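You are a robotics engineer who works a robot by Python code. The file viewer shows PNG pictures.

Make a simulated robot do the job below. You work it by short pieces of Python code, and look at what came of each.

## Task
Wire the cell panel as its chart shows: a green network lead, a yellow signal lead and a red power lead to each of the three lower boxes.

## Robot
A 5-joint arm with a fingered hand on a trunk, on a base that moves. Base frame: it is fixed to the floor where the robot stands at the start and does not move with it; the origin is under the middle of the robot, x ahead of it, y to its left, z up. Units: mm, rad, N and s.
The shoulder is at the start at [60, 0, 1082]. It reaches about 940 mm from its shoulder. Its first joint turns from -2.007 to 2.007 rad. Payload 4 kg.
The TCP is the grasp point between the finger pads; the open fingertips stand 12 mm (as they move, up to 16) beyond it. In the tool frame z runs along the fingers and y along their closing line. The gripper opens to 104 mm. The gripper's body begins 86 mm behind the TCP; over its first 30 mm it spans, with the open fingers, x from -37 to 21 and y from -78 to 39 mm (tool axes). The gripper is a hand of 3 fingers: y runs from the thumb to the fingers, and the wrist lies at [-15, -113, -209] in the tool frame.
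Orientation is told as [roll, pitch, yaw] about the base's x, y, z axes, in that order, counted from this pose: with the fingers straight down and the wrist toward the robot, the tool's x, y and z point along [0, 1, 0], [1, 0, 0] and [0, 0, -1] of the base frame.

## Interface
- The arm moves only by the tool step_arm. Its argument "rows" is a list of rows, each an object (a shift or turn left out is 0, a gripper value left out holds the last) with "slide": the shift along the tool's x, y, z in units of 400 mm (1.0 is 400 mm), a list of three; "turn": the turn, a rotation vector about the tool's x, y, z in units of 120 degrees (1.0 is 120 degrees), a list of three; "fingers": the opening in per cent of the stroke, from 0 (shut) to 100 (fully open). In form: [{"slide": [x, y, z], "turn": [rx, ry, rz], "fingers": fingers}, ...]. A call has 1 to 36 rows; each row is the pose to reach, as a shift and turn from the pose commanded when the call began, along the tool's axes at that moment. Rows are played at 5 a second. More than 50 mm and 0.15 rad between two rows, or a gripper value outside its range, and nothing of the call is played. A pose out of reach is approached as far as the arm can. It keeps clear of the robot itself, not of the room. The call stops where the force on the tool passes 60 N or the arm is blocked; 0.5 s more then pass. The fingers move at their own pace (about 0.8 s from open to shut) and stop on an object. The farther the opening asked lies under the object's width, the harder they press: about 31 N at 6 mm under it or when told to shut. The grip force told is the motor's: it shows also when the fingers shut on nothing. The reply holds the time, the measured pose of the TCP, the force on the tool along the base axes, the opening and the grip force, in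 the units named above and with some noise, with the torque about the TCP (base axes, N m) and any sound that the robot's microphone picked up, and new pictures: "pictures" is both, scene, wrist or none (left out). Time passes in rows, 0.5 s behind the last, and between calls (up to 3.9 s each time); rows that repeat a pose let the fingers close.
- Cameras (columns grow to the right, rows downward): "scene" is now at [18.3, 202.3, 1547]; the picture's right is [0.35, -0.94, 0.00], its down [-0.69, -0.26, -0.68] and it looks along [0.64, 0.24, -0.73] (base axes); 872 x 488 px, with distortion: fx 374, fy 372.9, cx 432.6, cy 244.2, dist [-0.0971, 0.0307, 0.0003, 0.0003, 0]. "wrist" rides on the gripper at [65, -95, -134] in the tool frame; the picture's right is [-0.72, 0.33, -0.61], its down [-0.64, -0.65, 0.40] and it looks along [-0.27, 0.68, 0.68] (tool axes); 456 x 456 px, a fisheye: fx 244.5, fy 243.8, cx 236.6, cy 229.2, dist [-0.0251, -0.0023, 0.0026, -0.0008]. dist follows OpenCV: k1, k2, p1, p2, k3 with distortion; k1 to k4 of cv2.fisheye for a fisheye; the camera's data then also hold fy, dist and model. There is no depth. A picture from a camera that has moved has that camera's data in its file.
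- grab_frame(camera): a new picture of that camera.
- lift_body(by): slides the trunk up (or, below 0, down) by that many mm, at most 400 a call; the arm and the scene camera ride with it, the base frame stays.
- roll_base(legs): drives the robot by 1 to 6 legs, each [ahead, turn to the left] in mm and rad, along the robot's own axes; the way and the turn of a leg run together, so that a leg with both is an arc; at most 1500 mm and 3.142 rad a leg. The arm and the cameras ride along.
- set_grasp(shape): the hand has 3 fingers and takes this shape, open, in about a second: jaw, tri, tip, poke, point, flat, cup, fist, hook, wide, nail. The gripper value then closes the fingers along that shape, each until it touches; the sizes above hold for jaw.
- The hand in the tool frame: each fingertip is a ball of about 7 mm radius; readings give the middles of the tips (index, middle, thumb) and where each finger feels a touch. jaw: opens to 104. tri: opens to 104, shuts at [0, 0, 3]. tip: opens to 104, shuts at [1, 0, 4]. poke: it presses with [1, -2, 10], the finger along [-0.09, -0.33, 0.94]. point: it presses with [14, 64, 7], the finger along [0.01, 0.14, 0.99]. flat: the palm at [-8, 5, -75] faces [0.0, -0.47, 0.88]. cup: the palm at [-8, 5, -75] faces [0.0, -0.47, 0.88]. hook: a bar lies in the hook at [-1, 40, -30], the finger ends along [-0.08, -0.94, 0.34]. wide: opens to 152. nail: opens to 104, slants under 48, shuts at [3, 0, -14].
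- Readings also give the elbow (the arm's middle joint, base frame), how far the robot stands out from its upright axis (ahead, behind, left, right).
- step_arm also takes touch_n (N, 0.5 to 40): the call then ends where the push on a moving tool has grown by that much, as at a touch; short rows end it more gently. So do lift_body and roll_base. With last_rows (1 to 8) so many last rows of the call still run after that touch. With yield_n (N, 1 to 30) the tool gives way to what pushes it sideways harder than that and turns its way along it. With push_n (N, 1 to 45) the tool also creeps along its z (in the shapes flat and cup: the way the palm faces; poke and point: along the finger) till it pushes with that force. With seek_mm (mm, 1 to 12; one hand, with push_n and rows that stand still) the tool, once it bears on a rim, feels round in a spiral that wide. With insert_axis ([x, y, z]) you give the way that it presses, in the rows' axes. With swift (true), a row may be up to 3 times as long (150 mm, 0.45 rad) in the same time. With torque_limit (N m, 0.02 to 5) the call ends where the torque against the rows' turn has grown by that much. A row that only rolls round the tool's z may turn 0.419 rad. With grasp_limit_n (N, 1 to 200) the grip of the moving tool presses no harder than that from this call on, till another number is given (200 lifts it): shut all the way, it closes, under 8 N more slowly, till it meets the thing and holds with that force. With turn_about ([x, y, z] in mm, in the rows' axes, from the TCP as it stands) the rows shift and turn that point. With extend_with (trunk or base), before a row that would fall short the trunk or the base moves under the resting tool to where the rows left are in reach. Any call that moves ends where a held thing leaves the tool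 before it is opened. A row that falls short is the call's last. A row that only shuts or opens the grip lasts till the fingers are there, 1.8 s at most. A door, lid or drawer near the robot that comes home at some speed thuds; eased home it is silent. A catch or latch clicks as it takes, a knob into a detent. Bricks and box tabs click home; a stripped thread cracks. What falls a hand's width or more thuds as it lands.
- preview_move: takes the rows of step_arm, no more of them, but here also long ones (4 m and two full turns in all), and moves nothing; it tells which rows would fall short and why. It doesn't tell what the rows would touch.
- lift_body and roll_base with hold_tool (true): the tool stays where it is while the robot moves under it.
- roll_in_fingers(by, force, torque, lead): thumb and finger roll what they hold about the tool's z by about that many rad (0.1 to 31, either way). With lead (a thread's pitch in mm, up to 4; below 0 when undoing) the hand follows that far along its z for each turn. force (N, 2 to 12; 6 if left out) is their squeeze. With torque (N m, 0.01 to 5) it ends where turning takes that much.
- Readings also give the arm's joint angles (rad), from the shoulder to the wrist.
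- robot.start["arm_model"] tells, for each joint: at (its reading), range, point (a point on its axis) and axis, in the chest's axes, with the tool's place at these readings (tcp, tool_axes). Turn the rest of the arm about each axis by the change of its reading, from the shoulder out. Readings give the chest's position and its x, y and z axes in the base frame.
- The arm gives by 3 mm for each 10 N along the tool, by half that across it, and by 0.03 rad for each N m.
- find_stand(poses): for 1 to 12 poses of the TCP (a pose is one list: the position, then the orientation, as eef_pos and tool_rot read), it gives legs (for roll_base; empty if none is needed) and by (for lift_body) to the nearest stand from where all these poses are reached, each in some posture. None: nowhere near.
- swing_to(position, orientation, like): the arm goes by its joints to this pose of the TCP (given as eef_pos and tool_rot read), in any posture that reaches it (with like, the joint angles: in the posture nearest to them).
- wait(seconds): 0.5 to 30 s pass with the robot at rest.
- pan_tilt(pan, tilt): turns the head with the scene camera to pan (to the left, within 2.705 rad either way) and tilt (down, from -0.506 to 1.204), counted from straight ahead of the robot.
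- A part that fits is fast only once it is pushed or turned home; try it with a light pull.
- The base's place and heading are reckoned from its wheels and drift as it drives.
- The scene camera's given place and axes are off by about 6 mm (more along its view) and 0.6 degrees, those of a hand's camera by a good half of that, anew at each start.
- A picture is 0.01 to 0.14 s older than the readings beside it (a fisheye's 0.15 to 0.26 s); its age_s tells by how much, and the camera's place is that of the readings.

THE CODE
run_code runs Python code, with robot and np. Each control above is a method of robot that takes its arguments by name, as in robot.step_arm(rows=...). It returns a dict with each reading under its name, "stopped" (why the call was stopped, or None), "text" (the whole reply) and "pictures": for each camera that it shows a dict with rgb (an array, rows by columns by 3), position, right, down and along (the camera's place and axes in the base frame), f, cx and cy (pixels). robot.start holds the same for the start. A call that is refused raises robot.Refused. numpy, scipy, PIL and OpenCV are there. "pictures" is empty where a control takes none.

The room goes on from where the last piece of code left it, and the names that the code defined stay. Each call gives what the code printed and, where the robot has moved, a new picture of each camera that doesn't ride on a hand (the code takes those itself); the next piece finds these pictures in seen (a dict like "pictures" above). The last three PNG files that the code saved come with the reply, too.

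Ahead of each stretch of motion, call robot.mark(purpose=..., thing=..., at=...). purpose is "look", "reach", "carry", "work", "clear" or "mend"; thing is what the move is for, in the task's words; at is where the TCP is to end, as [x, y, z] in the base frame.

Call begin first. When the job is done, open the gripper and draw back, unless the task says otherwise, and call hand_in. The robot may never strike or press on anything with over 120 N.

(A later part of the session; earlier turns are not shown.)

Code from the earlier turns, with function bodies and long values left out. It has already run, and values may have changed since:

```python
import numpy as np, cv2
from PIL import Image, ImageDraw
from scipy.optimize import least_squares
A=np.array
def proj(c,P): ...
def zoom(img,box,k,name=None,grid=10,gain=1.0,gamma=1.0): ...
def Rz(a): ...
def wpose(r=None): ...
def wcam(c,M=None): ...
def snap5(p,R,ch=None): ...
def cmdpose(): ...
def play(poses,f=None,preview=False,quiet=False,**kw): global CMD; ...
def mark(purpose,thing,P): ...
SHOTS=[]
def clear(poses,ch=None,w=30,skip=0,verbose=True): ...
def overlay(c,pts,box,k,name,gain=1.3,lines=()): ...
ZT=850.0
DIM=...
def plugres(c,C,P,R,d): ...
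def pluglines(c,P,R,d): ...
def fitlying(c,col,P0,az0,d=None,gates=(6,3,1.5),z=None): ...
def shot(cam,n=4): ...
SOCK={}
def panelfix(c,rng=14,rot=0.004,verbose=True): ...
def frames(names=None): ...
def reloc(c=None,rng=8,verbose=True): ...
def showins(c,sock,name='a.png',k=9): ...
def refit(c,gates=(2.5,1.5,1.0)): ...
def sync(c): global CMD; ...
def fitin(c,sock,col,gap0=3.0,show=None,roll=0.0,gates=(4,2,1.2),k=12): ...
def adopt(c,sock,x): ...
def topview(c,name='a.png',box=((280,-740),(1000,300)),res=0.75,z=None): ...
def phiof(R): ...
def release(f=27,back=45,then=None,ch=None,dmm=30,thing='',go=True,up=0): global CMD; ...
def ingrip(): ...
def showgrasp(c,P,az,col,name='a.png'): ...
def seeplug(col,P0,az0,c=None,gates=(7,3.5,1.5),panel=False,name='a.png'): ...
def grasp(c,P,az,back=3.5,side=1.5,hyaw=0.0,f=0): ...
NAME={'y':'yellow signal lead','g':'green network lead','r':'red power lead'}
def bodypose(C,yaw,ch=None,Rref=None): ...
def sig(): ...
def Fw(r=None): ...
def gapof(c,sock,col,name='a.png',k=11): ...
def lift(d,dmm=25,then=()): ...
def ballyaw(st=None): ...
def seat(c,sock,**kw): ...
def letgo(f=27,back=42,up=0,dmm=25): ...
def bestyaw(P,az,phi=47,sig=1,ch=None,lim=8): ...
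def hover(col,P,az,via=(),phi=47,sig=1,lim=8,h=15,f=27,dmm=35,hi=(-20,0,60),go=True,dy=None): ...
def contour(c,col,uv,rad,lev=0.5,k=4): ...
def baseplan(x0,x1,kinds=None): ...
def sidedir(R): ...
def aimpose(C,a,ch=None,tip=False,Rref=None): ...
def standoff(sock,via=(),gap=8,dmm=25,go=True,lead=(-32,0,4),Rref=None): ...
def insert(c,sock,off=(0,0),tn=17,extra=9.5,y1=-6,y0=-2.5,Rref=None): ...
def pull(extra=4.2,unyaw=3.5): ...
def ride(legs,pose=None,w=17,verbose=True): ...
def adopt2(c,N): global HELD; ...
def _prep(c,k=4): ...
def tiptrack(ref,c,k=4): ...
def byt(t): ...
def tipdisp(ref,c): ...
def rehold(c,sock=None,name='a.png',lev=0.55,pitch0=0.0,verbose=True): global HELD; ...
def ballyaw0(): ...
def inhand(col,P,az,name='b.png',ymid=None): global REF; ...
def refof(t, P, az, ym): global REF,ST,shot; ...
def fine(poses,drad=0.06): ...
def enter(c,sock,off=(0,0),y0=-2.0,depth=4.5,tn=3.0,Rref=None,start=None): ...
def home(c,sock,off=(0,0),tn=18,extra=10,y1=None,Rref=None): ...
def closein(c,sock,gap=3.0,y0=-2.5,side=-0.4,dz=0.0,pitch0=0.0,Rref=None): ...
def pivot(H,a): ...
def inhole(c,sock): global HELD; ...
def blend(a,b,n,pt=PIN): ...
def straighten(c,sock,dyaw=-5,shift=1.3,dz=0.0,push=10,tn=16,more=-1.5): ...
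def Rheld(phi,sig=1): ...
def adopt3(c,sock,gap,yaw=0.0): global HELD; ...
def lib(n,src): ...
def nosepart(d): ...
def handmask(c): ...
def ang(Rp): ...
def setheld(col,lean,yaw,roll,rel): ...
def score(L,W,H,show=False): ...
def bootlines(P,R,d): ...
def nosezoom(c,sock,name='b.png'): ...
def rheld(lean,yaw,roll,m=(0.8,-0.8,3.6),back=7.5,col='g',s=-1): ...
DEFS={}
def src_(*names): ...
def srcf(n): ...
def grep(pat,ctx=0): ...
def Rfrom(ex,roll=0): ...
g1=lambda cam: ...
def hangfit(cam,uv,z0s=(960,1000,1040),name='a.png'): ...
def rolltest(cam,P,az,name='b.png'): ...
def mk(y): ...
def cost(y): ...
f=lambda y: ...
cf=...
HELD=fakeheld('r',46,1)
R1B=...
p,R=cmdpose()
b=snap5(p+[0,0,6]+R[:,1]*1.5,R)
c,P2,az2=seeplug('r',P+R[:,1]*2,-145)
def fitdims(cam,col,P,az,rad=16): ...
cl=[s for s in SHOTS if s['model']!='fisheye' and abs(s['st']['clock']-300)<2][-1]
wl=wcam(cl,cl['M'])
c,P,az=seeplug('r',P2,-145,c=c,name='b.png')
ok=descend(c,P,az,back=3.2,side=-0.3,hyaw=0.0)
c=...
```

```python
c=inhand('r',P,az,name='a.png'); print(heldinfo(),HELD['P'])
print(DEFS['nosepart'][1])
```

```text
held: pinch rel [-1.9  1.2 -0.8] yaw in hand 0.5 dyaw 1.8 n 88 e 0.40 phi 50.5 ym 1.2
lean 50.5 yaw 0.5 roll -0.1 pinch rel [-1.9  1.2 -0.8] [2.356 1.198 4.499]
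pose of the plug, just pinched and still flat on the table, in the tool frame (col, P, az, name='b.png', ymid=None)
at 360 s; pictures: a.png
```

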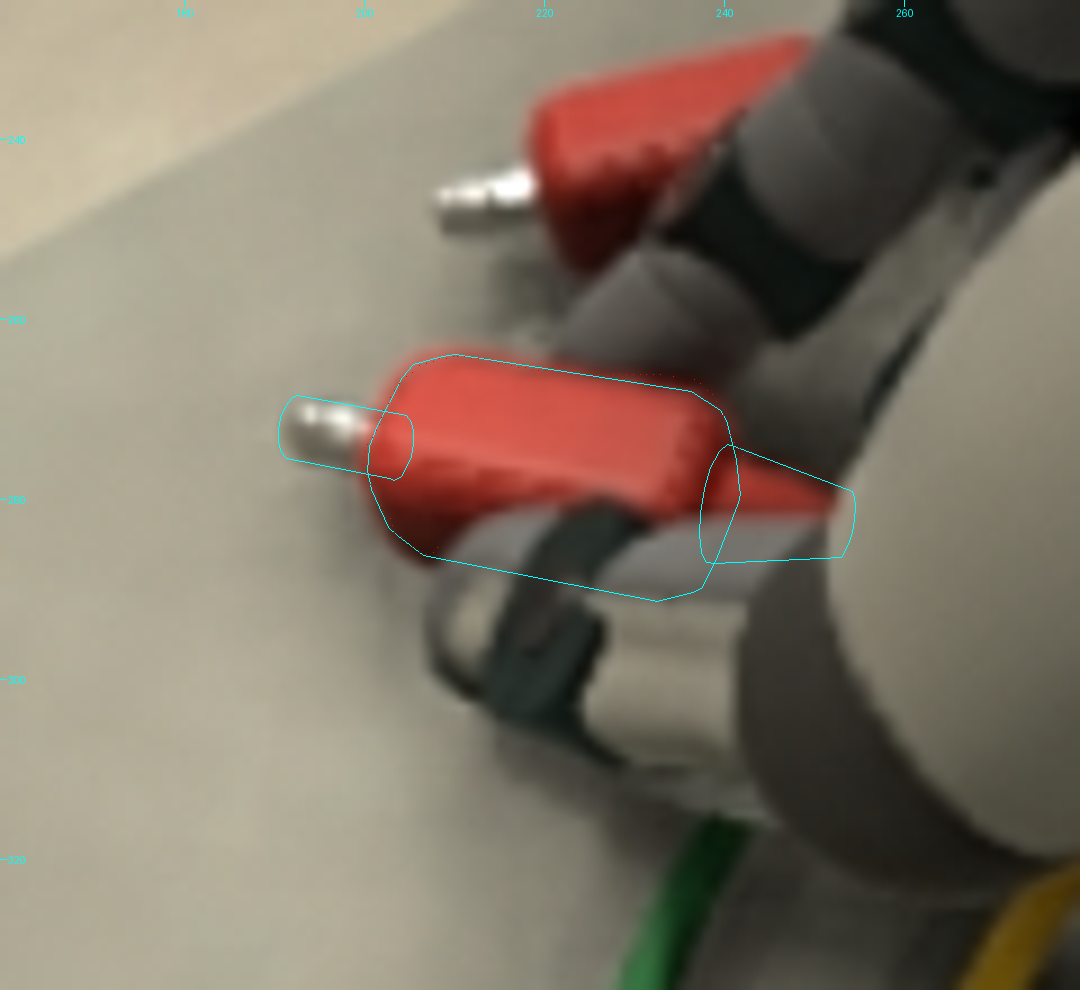

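```python
lib(50,'''
def tosock(sock,keys,gap=8,yaw=-2.5,lead=(-34,0,6),dmm=32,drad=.14,go=True):
    g=aimpose(SOCK[sock]+[-gap,0,0],yaw,tip=True); m=aimpose(SOCK[sock]+A(lead),yaw,tip=True)
    pa=timed(path5(list(keys)+[key5(m[:2]),key5(g[:2])]),dmm=dmm,drad=drad); b,qm,rm=clear(pa,w=17); print(len(pa),'rows; roll %.1f'%np.degrees(g[2]),key5(g[:2]).round(2))
    if not go: return pa
    assert qm>0.02 and rm<0.99 and min(v[0] for k,v in b.items() if k!='table')>5 and b['table'][0]>-1
    mark('carry',NAME[HELD['col']],g[0]); return play(pa,touch_n=None)
''')
k=key5()
keys=[(k[0]-4,k[1]-4,k[2]+30,k[3]-2,k[4]),(378,-335,965,128,-1.7),(405,-335,1020,92,-0.2),(505,-305,1000,64,1.4)]
pa=tosock('gripPWR',keys,go=False); print([plugdir(g[1])[:2] for g in pa[::4]])
```

```text
clear {'table': (13.4, 0, 0), 'boxes': (21.6, 37, 1)} qmargin 0.13 reach 0.880
38 rows; roll 45.9 [ 657.33 -277.3   895.02   53.91    2.08]
[array([-142.9,   -0.1]), array([-154.6,   -6.2]), array([-174.1,  -13.1]), array([161.9, -22.7]), array([133.6, -32.9]), array([ 99.3, -39.6]), array([ 62.4, -36.6]), array([ 32., -24.]), array([ 8.8, -8.3]), array([-1.8, -1.8])]
at 360 s; pictures: none, as the robot has not moved
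```

```python
r=tosock('gripPWR',keys,drad=.133,dmm=35)
c=reloc(rng=12); rehold(c,'gripPWR'); zoom(c,(0,0,456,456),2,'b.png',50,gain=1.2)
```

```text
clear {'table': (14.5, 0, 0), 'boxes': (21.6, 38, 1)} qmargin 0.13 reach 0.879
39 rows; roll 45.9 [ 657.33 -277.3   895.02   53.91    2.08]
t 368.1 pinch [ 589.6 -282.9  923.9] F [ 0.3  0.4 -0.3] M [-0.    0.01 -0.01] w 9.0 g 14.1 tips [[0.0, 13.5, 4.4], [-9.1, -1.3, -58.5], [-0.4, -10.0, 2.1]] stop None
    touch: [[-0.7, 10.7, 3.9], -, [0.7, -4.9, 3.5]]
    joints allow a turn about the tool's z of: [0.0, 0.0]
    stops so far: 1
    err to aim [-4.4 -1.4 -0.5] [-0.22 -0.26  0.08]
t 369.2 pinch [ 662.5 -278.6  893.8] F [-0.7  0.8 -0.3] M [ 0.01  0.04 -0.03] w 12.0 g 13.6 tips [[3.9, 11.5, 3.9], [-9.1, -1.3, -58.5], [-4.6, -9.0, 2.1]] stop None
    touch: [[3.6, 10.5, 3.1], -, [-1.8, -4.2, 2.3]]
    joints allow a turn about the tool's z of: [0.0, 0.0]
    stops so far: 1
    err to aim [ 5.2 -1.3 -1.2] [ 0.25  0.08 -0.32]
panel n 237 med px 0.09 shift [ 0.4 -1.2  1.7] rot [0.04 0.47 0.67] sd [0.06 0.07 0.05]
fingers [-3.9 -0.7 -4.  -0.7] ncc [0.44 0.5 ] | pitch up 9.1 slip [ 1.4 -0.3  0.4] yaw -0.2 ballyaw 0.7 n 53/112
nose - socket [-5.73 -1.85  0.68] axis [ 0.988 -0.134  0.071] roll 45.8
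at 370 s; pictures: scene, a.png, b.png
```

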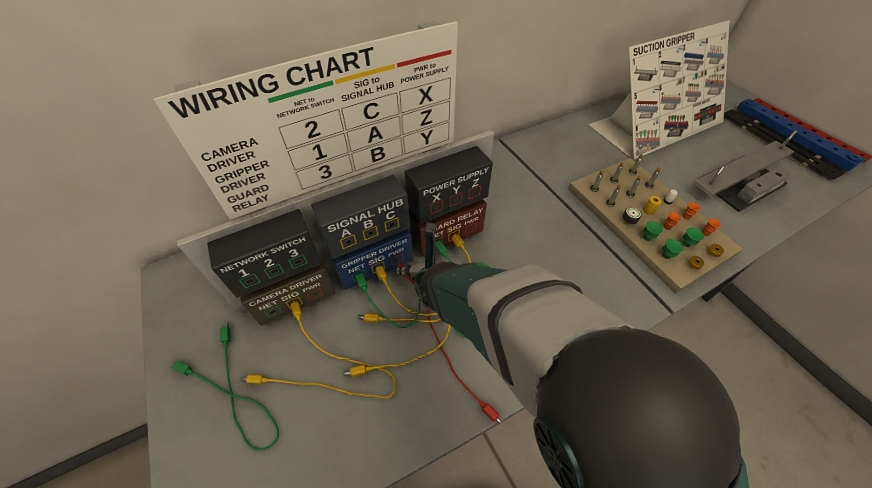

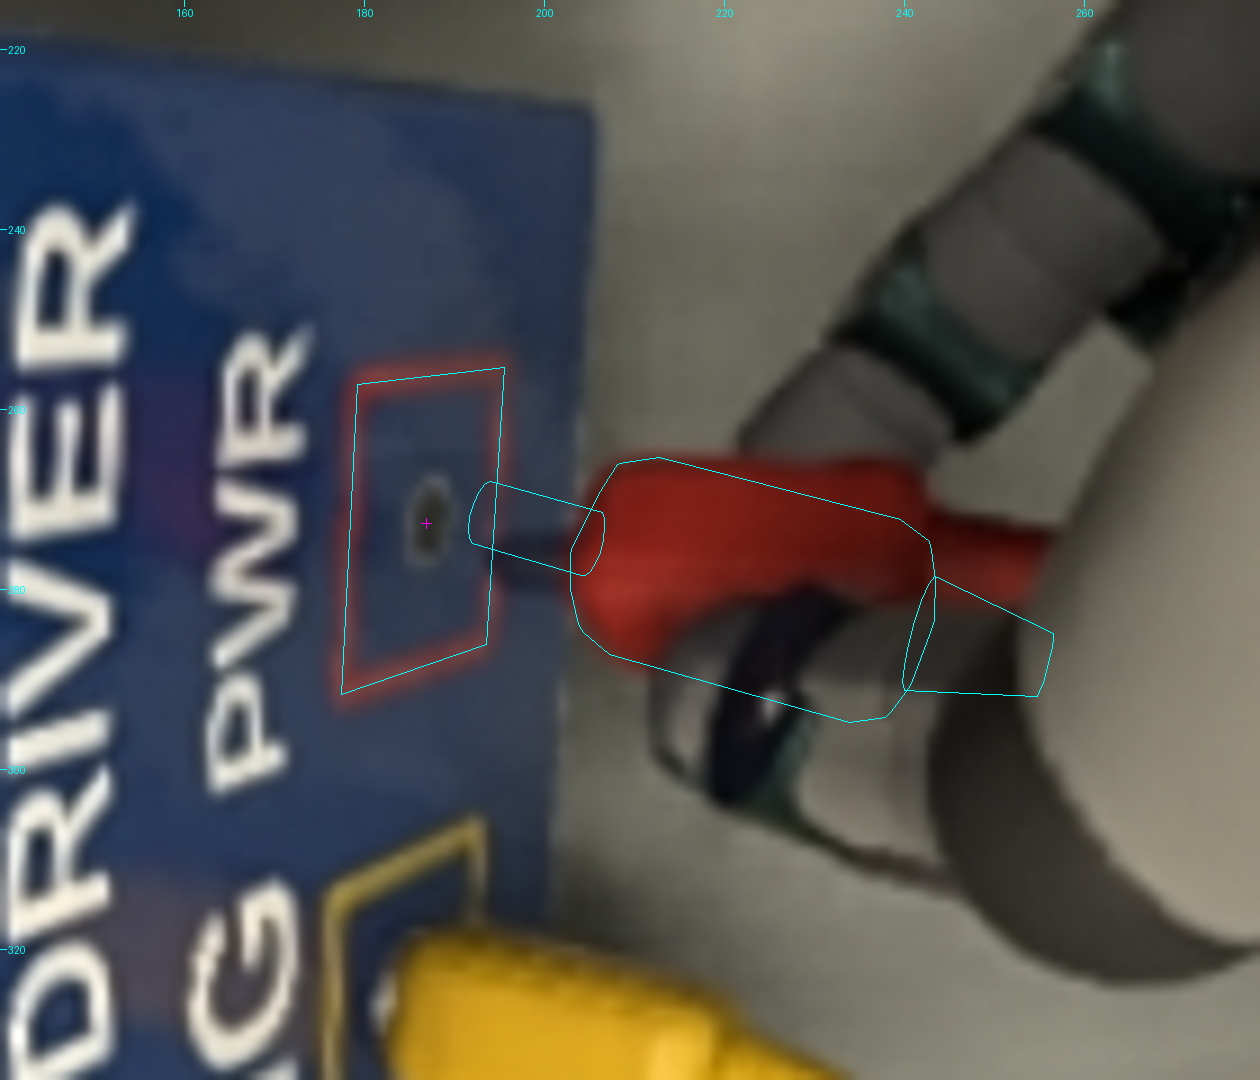

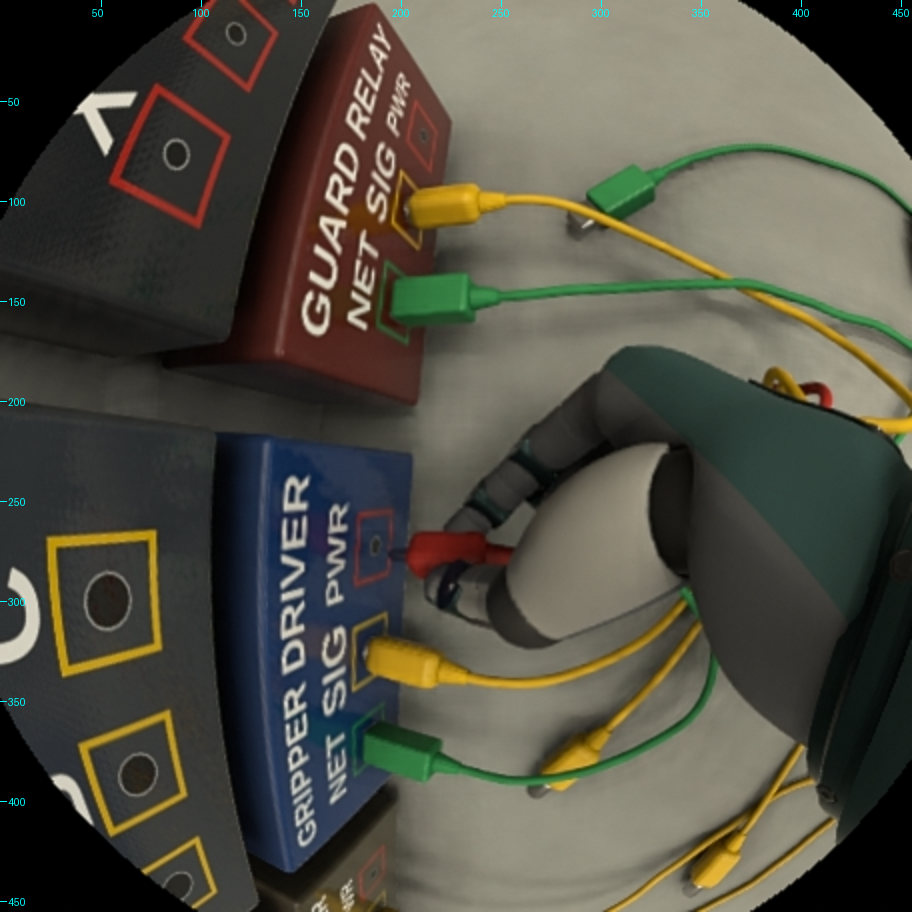

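```python
cA=c
p,R=cmdpose(); r=play([(p,R)]*2,f=0,grasp_limit_n=9)
c=reloc(); cs=shot('scene',n=2)
O=Image.new('RGB',(1620,660))
for i,s in enumerate((REF['c'],cA,c)): O.paste(zoom(s,(180,225,270,335),6,None,20,gain=1.7),(540*i,0))
O.save('a.png'); topview(cs,'b.png',box=((300,-520),(740,20)),res=.5)
```

```text
t 370.8 pinch [ 661.4 -279.   895. ] F [-0.3 -0.4  1.1] M [-0.    0.03  0.  ] w 11.3 g 4.9 tips [[0.5, 13.4, 4.7], [-9.1, -1.3, -58.5], [-0.8, -10.2, 2.4]] stop None
    mean force: [-0.23, -0.15, -0.38]
    touch: [[0.0, 12.0, 4.0], -, [-1.1, -4.2, 3.3]]
    joints allow a turn about the tool's z of: [0.0, 0.0]
    stops so far: 1
    err to aim [ 0.1  0.  -0.1] [0. 0. 0.]
panel n 237 med px 0.09 shift [ 1.3 -0.1  0.4] rot [ 0.03  0.47 -0.  ] sd [0.06 0.07 0.05]
at 371 s; pictures: scene, a.png, b.png
```

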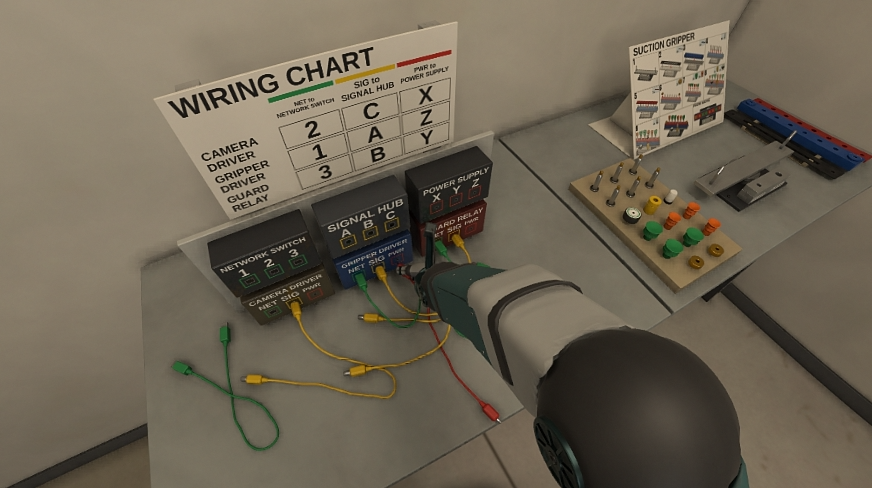

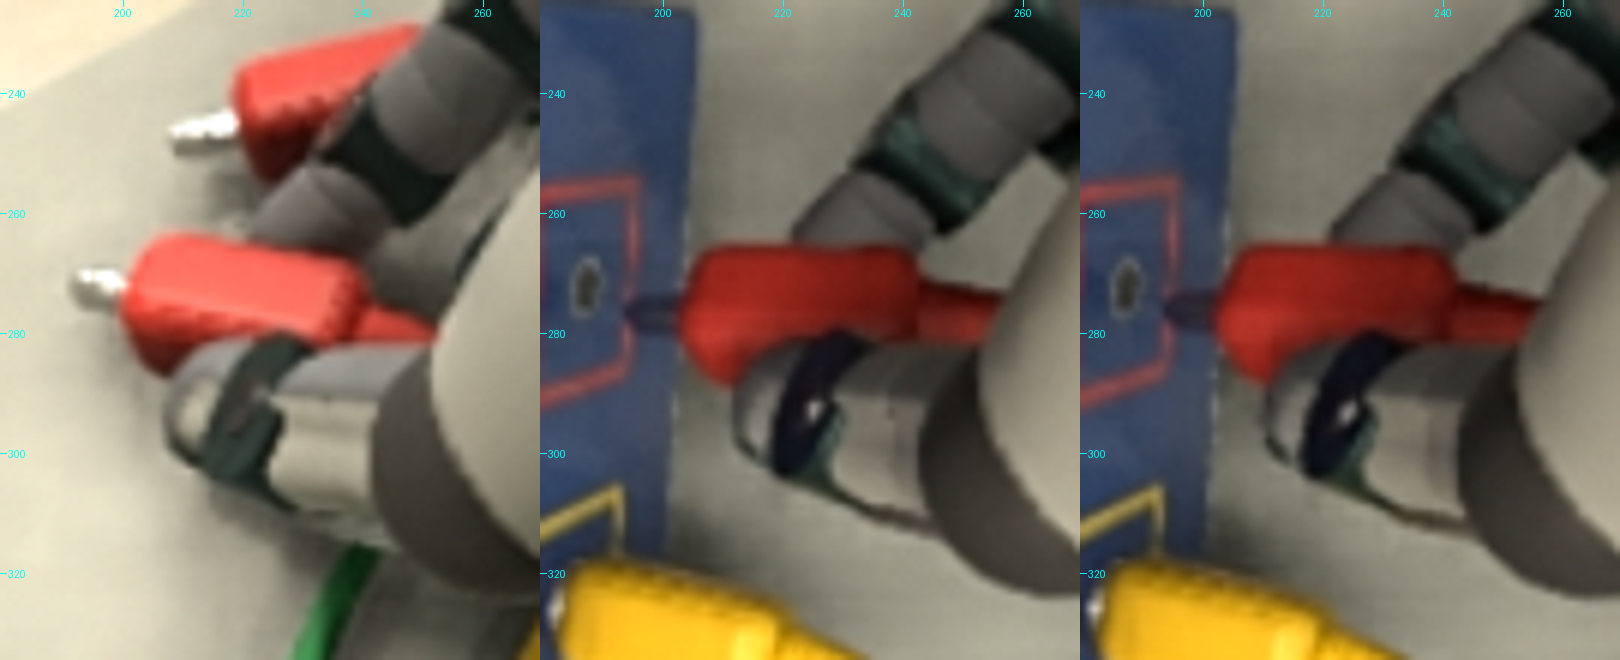

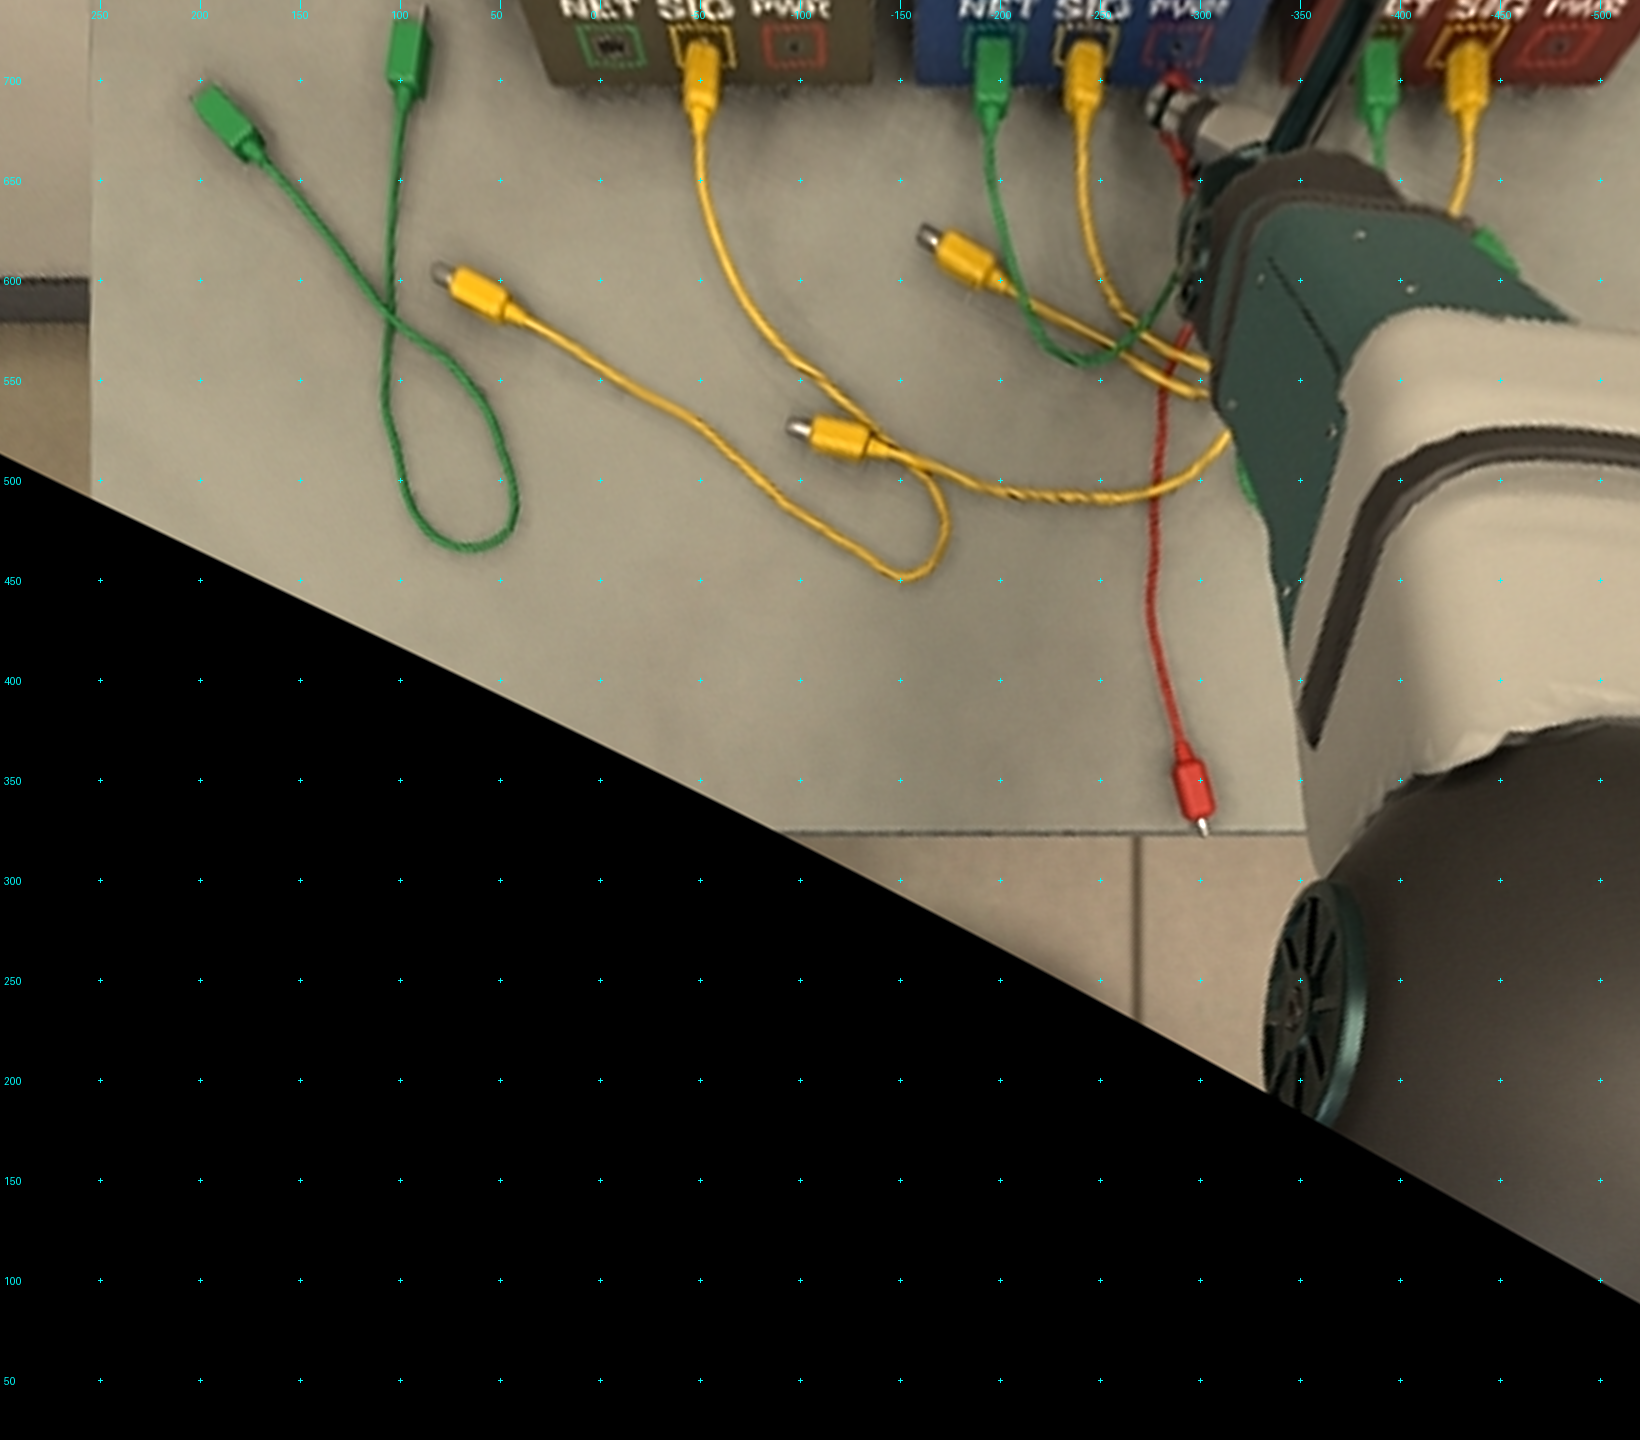

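```python
lib(51,'''
def refitr(c,sock=None,name='a.png',lev=0.5,y=None,sp=3.0,sy=12.0,sr=12.0,nose=None,adopt=True,yaws=(0,6,-6),size=False):
    """a round plug's pose in the hand from its outline. nose: pixel of the middle of the pin's tip"""
    global HELD
    col=HELD['col']; d0=DIM[col]; tc=toolcam(c); P0,Rt=HELD['P'],HELD['R']; C=contour(tc,col,proj(tc,P0),50,lev=lev)
    tp=A(c['st']['fingertips']); y=0.5*(tp[0,1]+tp[2,1])/2+0.5 if y is None else y
    def mk(x):
        d=dict(d0,L=d0['L']+x[6],W=d0['W']+x[7],H=d0['H']+x[7]) if size else d0
        return P0+x[:3],Rt@Rz(x[3])@Ry(x[4])@Rv(A([x[5],0,0])),d
    best=None
    for a in yaws:
        x=A([0,0,0,np.radians(a),0,0,0,0.])
        for g in (3.5,2.0,1.2,.9):
            K=C[np.abs(plugres(tc,C,*mk(x)))<g]
            def f(z):
                Q,Rq,d=mk(z); e=plugres(tc,K,Q,Rq,d); e=np.sign(e)*np.sqrt(np.log1p((e/(g/3))**2))*(g/3)
                ex=(proj(tc,Q+Rq[:,0]*(d['L']/2+d['nl']))-nose)/0.3 if nose is not None else []
                return np.r_[e/0.7,ex,z[0]/3,(Q[1]-y)/0.3,z[2]/3,z[3:6]/np.radians([sy,sp,sr]),z[6:]/3]
            s=least_squares(f,x,x_scale=[1,1,1,.05,.05,.05,1,1]); x=s.x
        sc=s.cost+0.25*(len(C)-len(K))
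        if best is None or sc<best[0]: best=(sc,x,K)
    _,x,K=best; Q,Rq,d=mk(x); H=HELD; HELD=dict(HELD,P=Q,R=Rq); HELD['by']=float(np.degrees(np.arcsin(-Rq[1,0])))
    print('held:',heldinfo(),'n %d/%d e %.2f'%(len(K),len(C),np.abs(plugres(tc,K,Q,Rq,d)).mean()),(x[6:].round(1) if size else ''))
    if sock: nosestate(c,sock)
    L=pluglines(tc,Q,Rq,d); uv=proj(tc,Q); box=(uv[0]-48,uv[1]-28,uv[0]+42,uv[1]+26); k=12
    if sock:
        p,R=c['tool']; t=np.linspace(0,2*np.pi,25); L.append((SOCK[sock]+(d['nr']+.4)*np.stack([0*t,np.cos(t),np.sin(t)],1)-p)@R)
    I=overlay(tc,[],box,k,None,lines=L,gain=1.5); D=ImageDraw.Draw(I); b0=np.round(box[:2])
    for u_ in K: X,Y=(u_-b0+.5)*k; D.ellipse([X-1.5,Y-1.5,X+1.5,Y+1.5],fill=(255,0,255))
    J=zoom(tc,box,k,None,10,gain=1.7,gamma=.8); O=Image.new('RGB',(I.width,I.height*2)); O.paste(I,(0,0)); O.paste(J,(0,I.height)); O.save(name)
    if not adopt: HELD=H
''')
HELD={k:REF[k] for k in ('col','P','R')}
refitr(REF['c'],name='b.png',sp=.5,sr=.5,size=True,yaws=(0,))
refitr(c,'gripPWR',name='a.png',size=True,adopt=False)
```

```text
held: lean 50.5 yaw 4.6 roll -0.1 pinch rel [-1.8  1.4 -1.5] n 83/216 e 0.24 [-0.3 -0.4]
held: lean 53.9 yaw 6.1 roll -0.0 pinch rel [-0.2  1.3 -0.9] n 86/86 e 0.21 [-0.2  0.2]
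gripPWR nose [-5.8  1.5 -0.2] yaw,pitch,roll [ 5.2 -0.6 46.4] | lean 53.9 yaw 6.1 roll -0.0 pinch rel [-0.2  1.3 -0.9]
at 371 s; pictures: b.png, a.png
```

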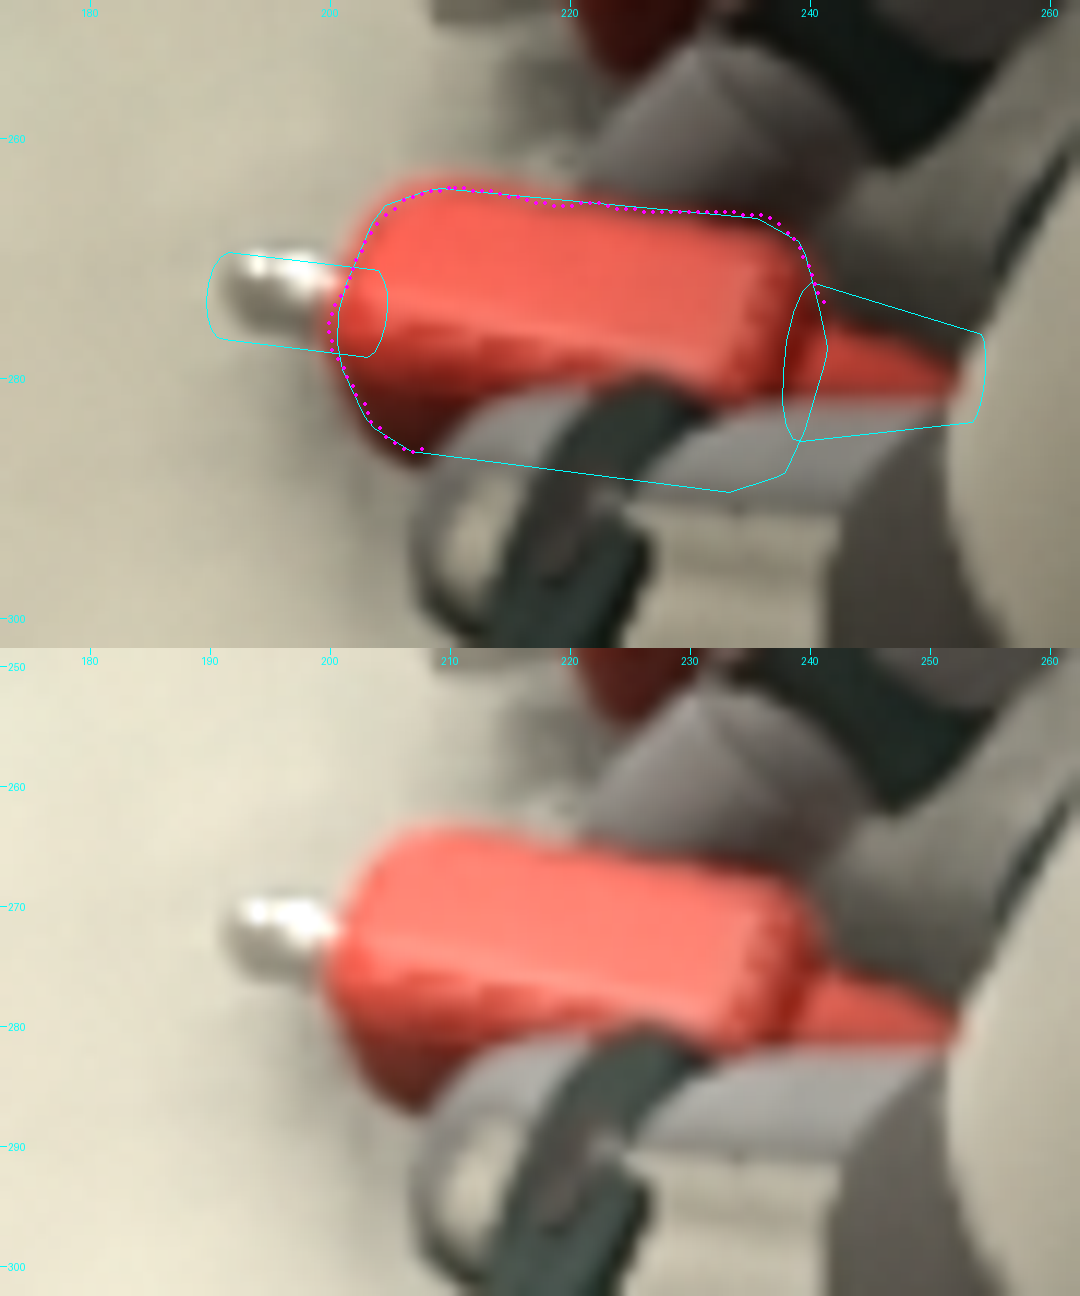

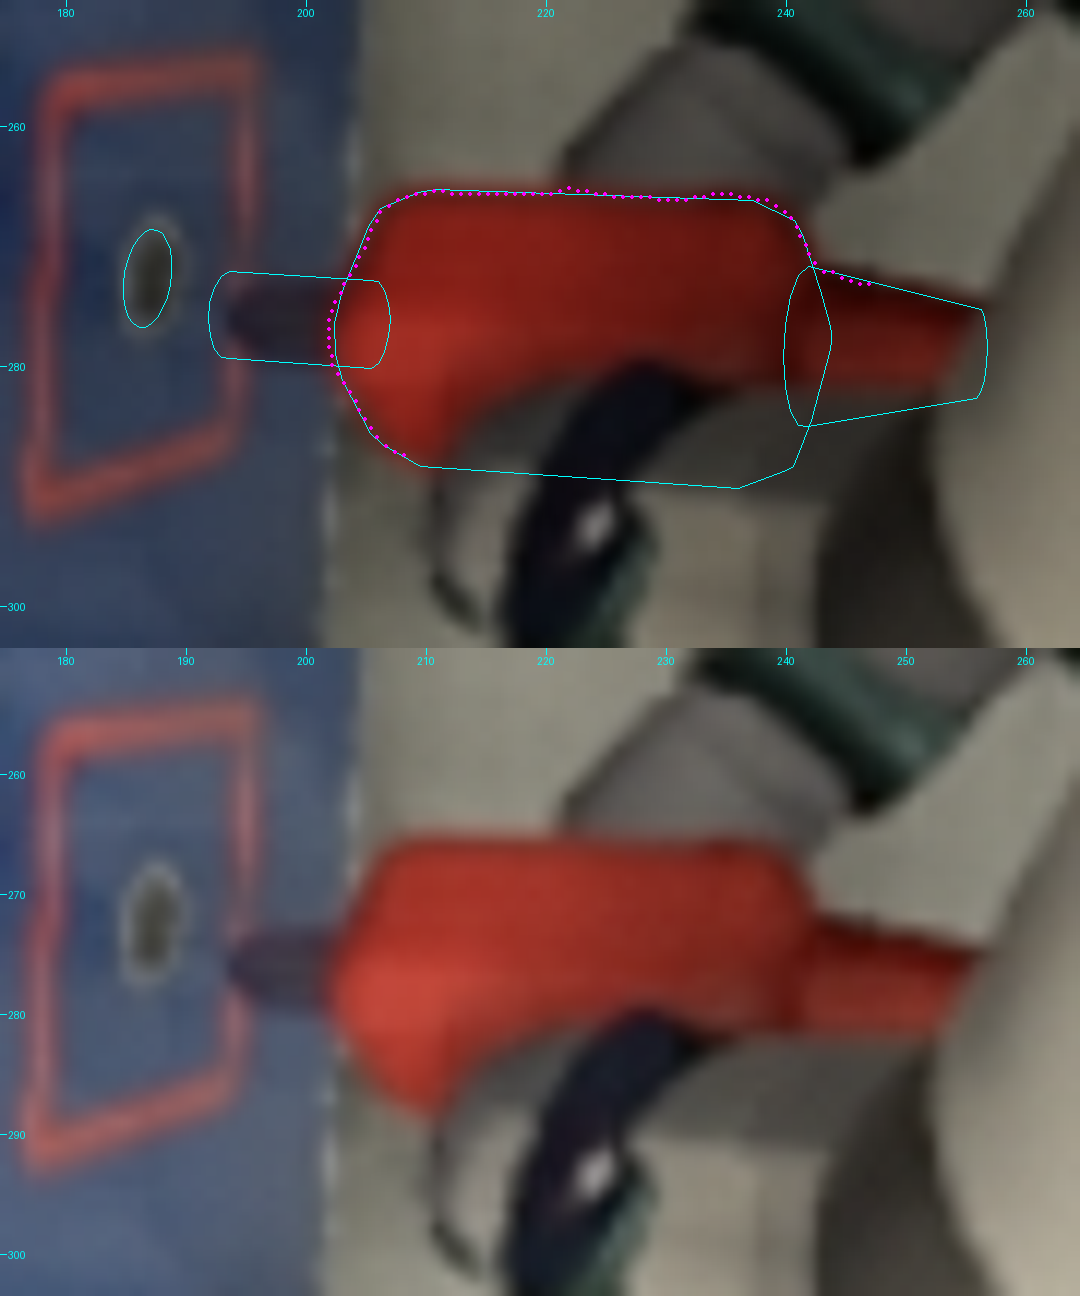

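```python
DIM['r'].update(L=28,W=14.8,H=14.8,nl=9.5)
refitr(c,'gripPWR',name='b.png'); sync(c); S=SOCK['gripPWR']
poses=fine([aimpose(S+[-4.2,0,0],-1.5,tip=True)[:2],aimpose(S+[-3.2,0,0],-1.5,tip=True)[:2]],drad=.06); clear(poses,w=15); print(len(poses))
r=play(poses,f=0,grasp_limit_n=200,touch_n=3); c=reloc(); refitr(c,'gripPWR')
```

```text
held: lean 54.0 yaw 5.9 roll 0.5 pinch rel [-0.2  1.4 -0.9] n 86/86 e 0.21 
gripPWR nose [-6.1  1.5 -0.2] yaw,pitch,roll [ 5.2 -0.8 45.9] | lean 54.0 yaw 5.9 roll 0.5 pinch rel [-0.2  1.4 -0.9]
clear {'table': (18.4, 2, 8), 'boxes': (13.7, 3, 1)} qmargin 0.48 reach 0.716
4
t 371.9 pinch [ 665.  -277.4  897. ] F [ 0.6 -0.4  0.4] M [-0.02  0.03  0.03] w 8.3 g 14.3 tips [[1.7, 11.7, 3.5], [-7.2, -2.8, -58.1], [-0.9, -10.3, 2.9]] stop None
    touch: [[0.4, 11.4, 4.0], -, [-1.2, -4.9, 2.5]]
    joints allow a turn about the tool's z of: [0.0, 0.0]
    stops so far: 1
    err to aim [0.9 0.1 2.1] [-0.05 -0.41 -0.29]
panel n 233 med px 0.10 shift [ 1.6 -0.6  1.1] rot [0.03 0.28 0.13] sd [0.06 0.08 0.06]
held: lean 56.8 yaw 4.1 roll 0.7 pinch rel [-0.3  0.9 -0.7] n 85/85 e 0.20 
gripPWR nose [-2.6  1.2 -0.1] yaw,pitch,roll [ 0.1 -4.3 50.8] | lean 56.8 yaw 4.1 roll 0.7 pinch rel [-0.3  0.9 -0.7]
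at 372 s; pictures: scene, b.png, a.png
```

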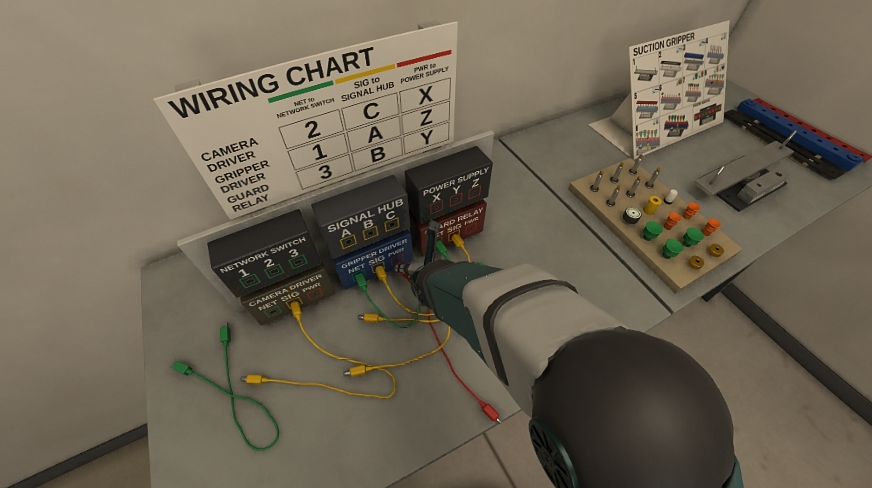

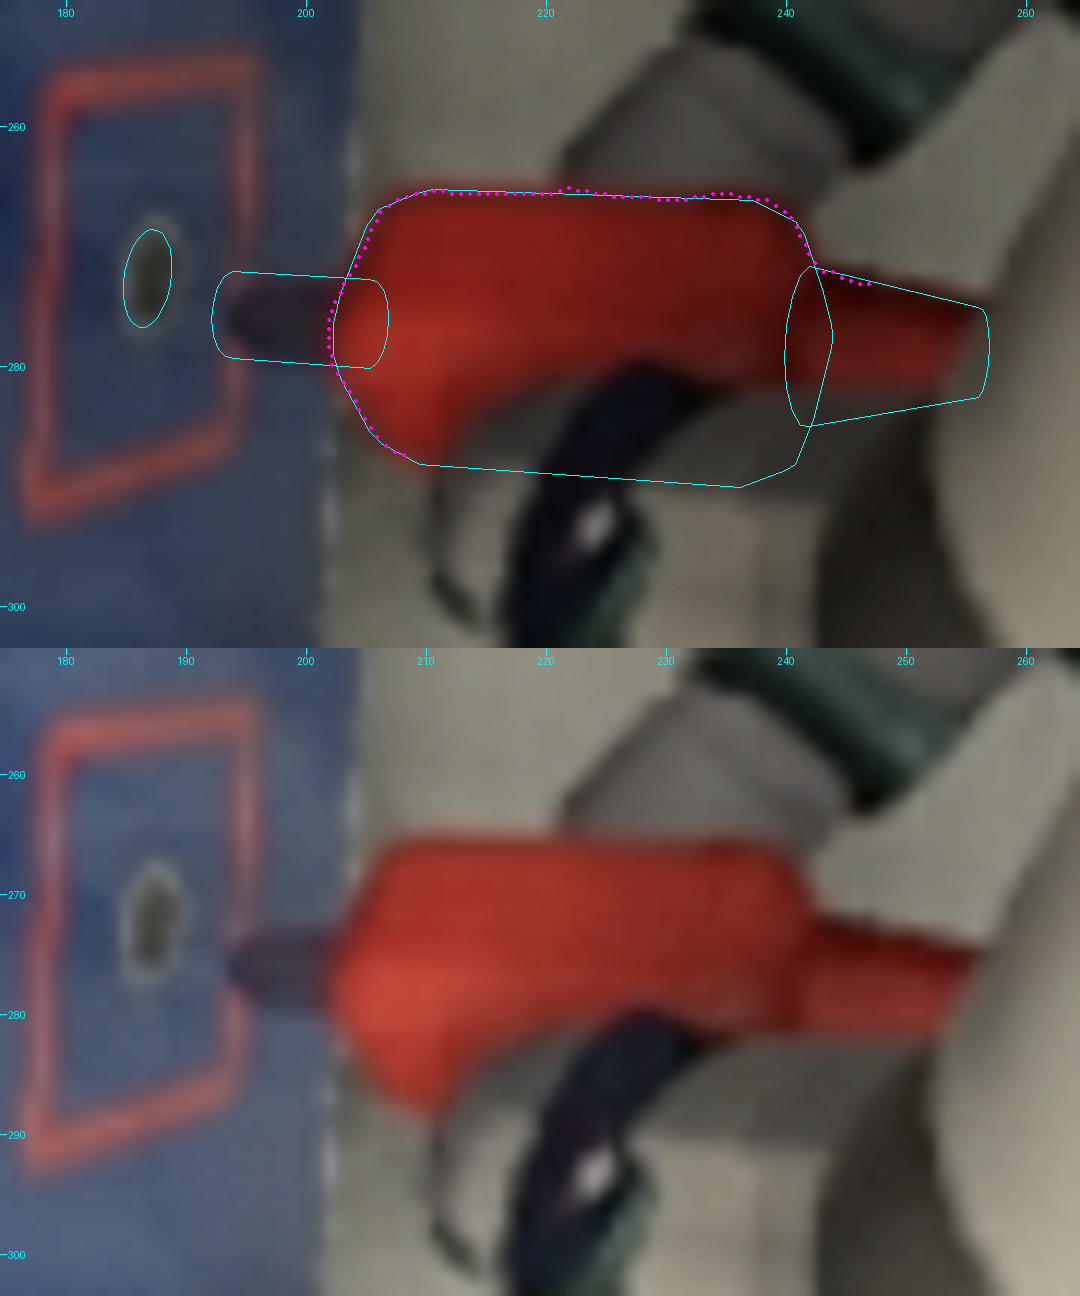

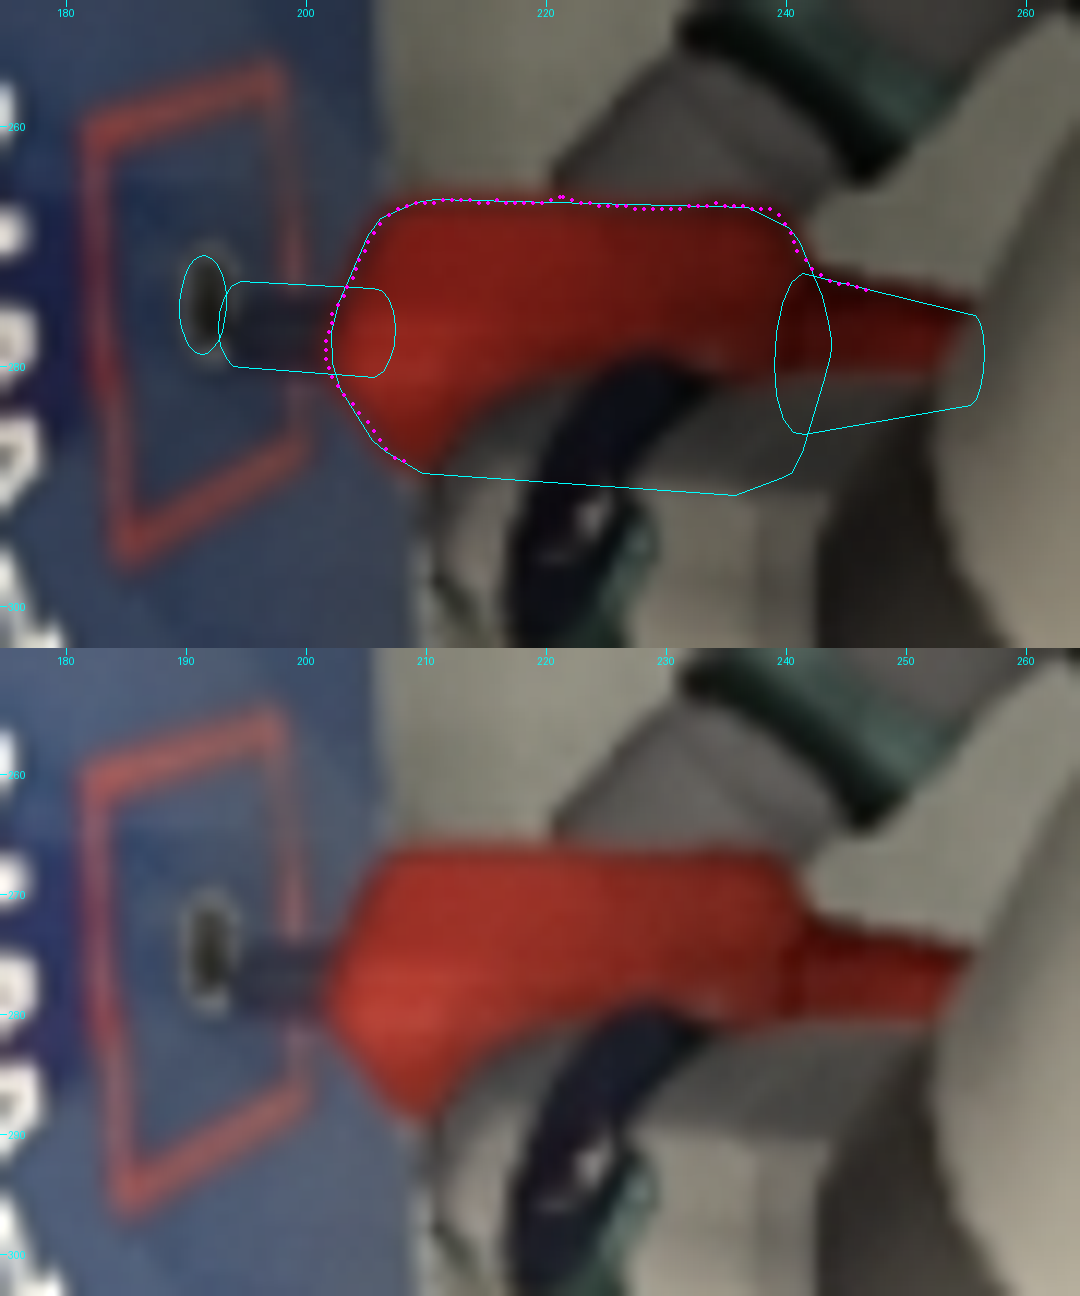

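```python
cs=shot('scene',n=6); cf,x,_=panelfix(wcam(cs),6); p,R=c['tool']
O=Image.new('RGB',(1560,1040))
for i,(le,ya) in enumerate(((56.8,4.1),(51,8.2))):
    H=setheld('r',le,ya,0.7,(-0.3,0.9,-0.7)); H['P']=HELD['P']
    t=np.linspace(0,2*np.pi,25)
    O.paste(overlay(cf,[S],(390,255,416,281),20,None,lines=frames(['gripPWR'])+pluglines(cf,p+R@H['P'],R@H['R'],DIM['r']),gain=1.8),(520*i,0))
O.paste(zoom(cs,(390,255,416,281),20,None,5,gain=2.0),(1040,0)); O.paste(zoom(cs,(350,245,428,297),10,None,10,gain=1.6),(0,520)); O.save('a.png')
```

```text
panel n 129 med px 0.04 shift [0.4 3.5 0. ] rot [-0.1   0.01 -0.22] sd [ 1.38  1.18 30.  ]
at 372 s; pictures: a.png
```

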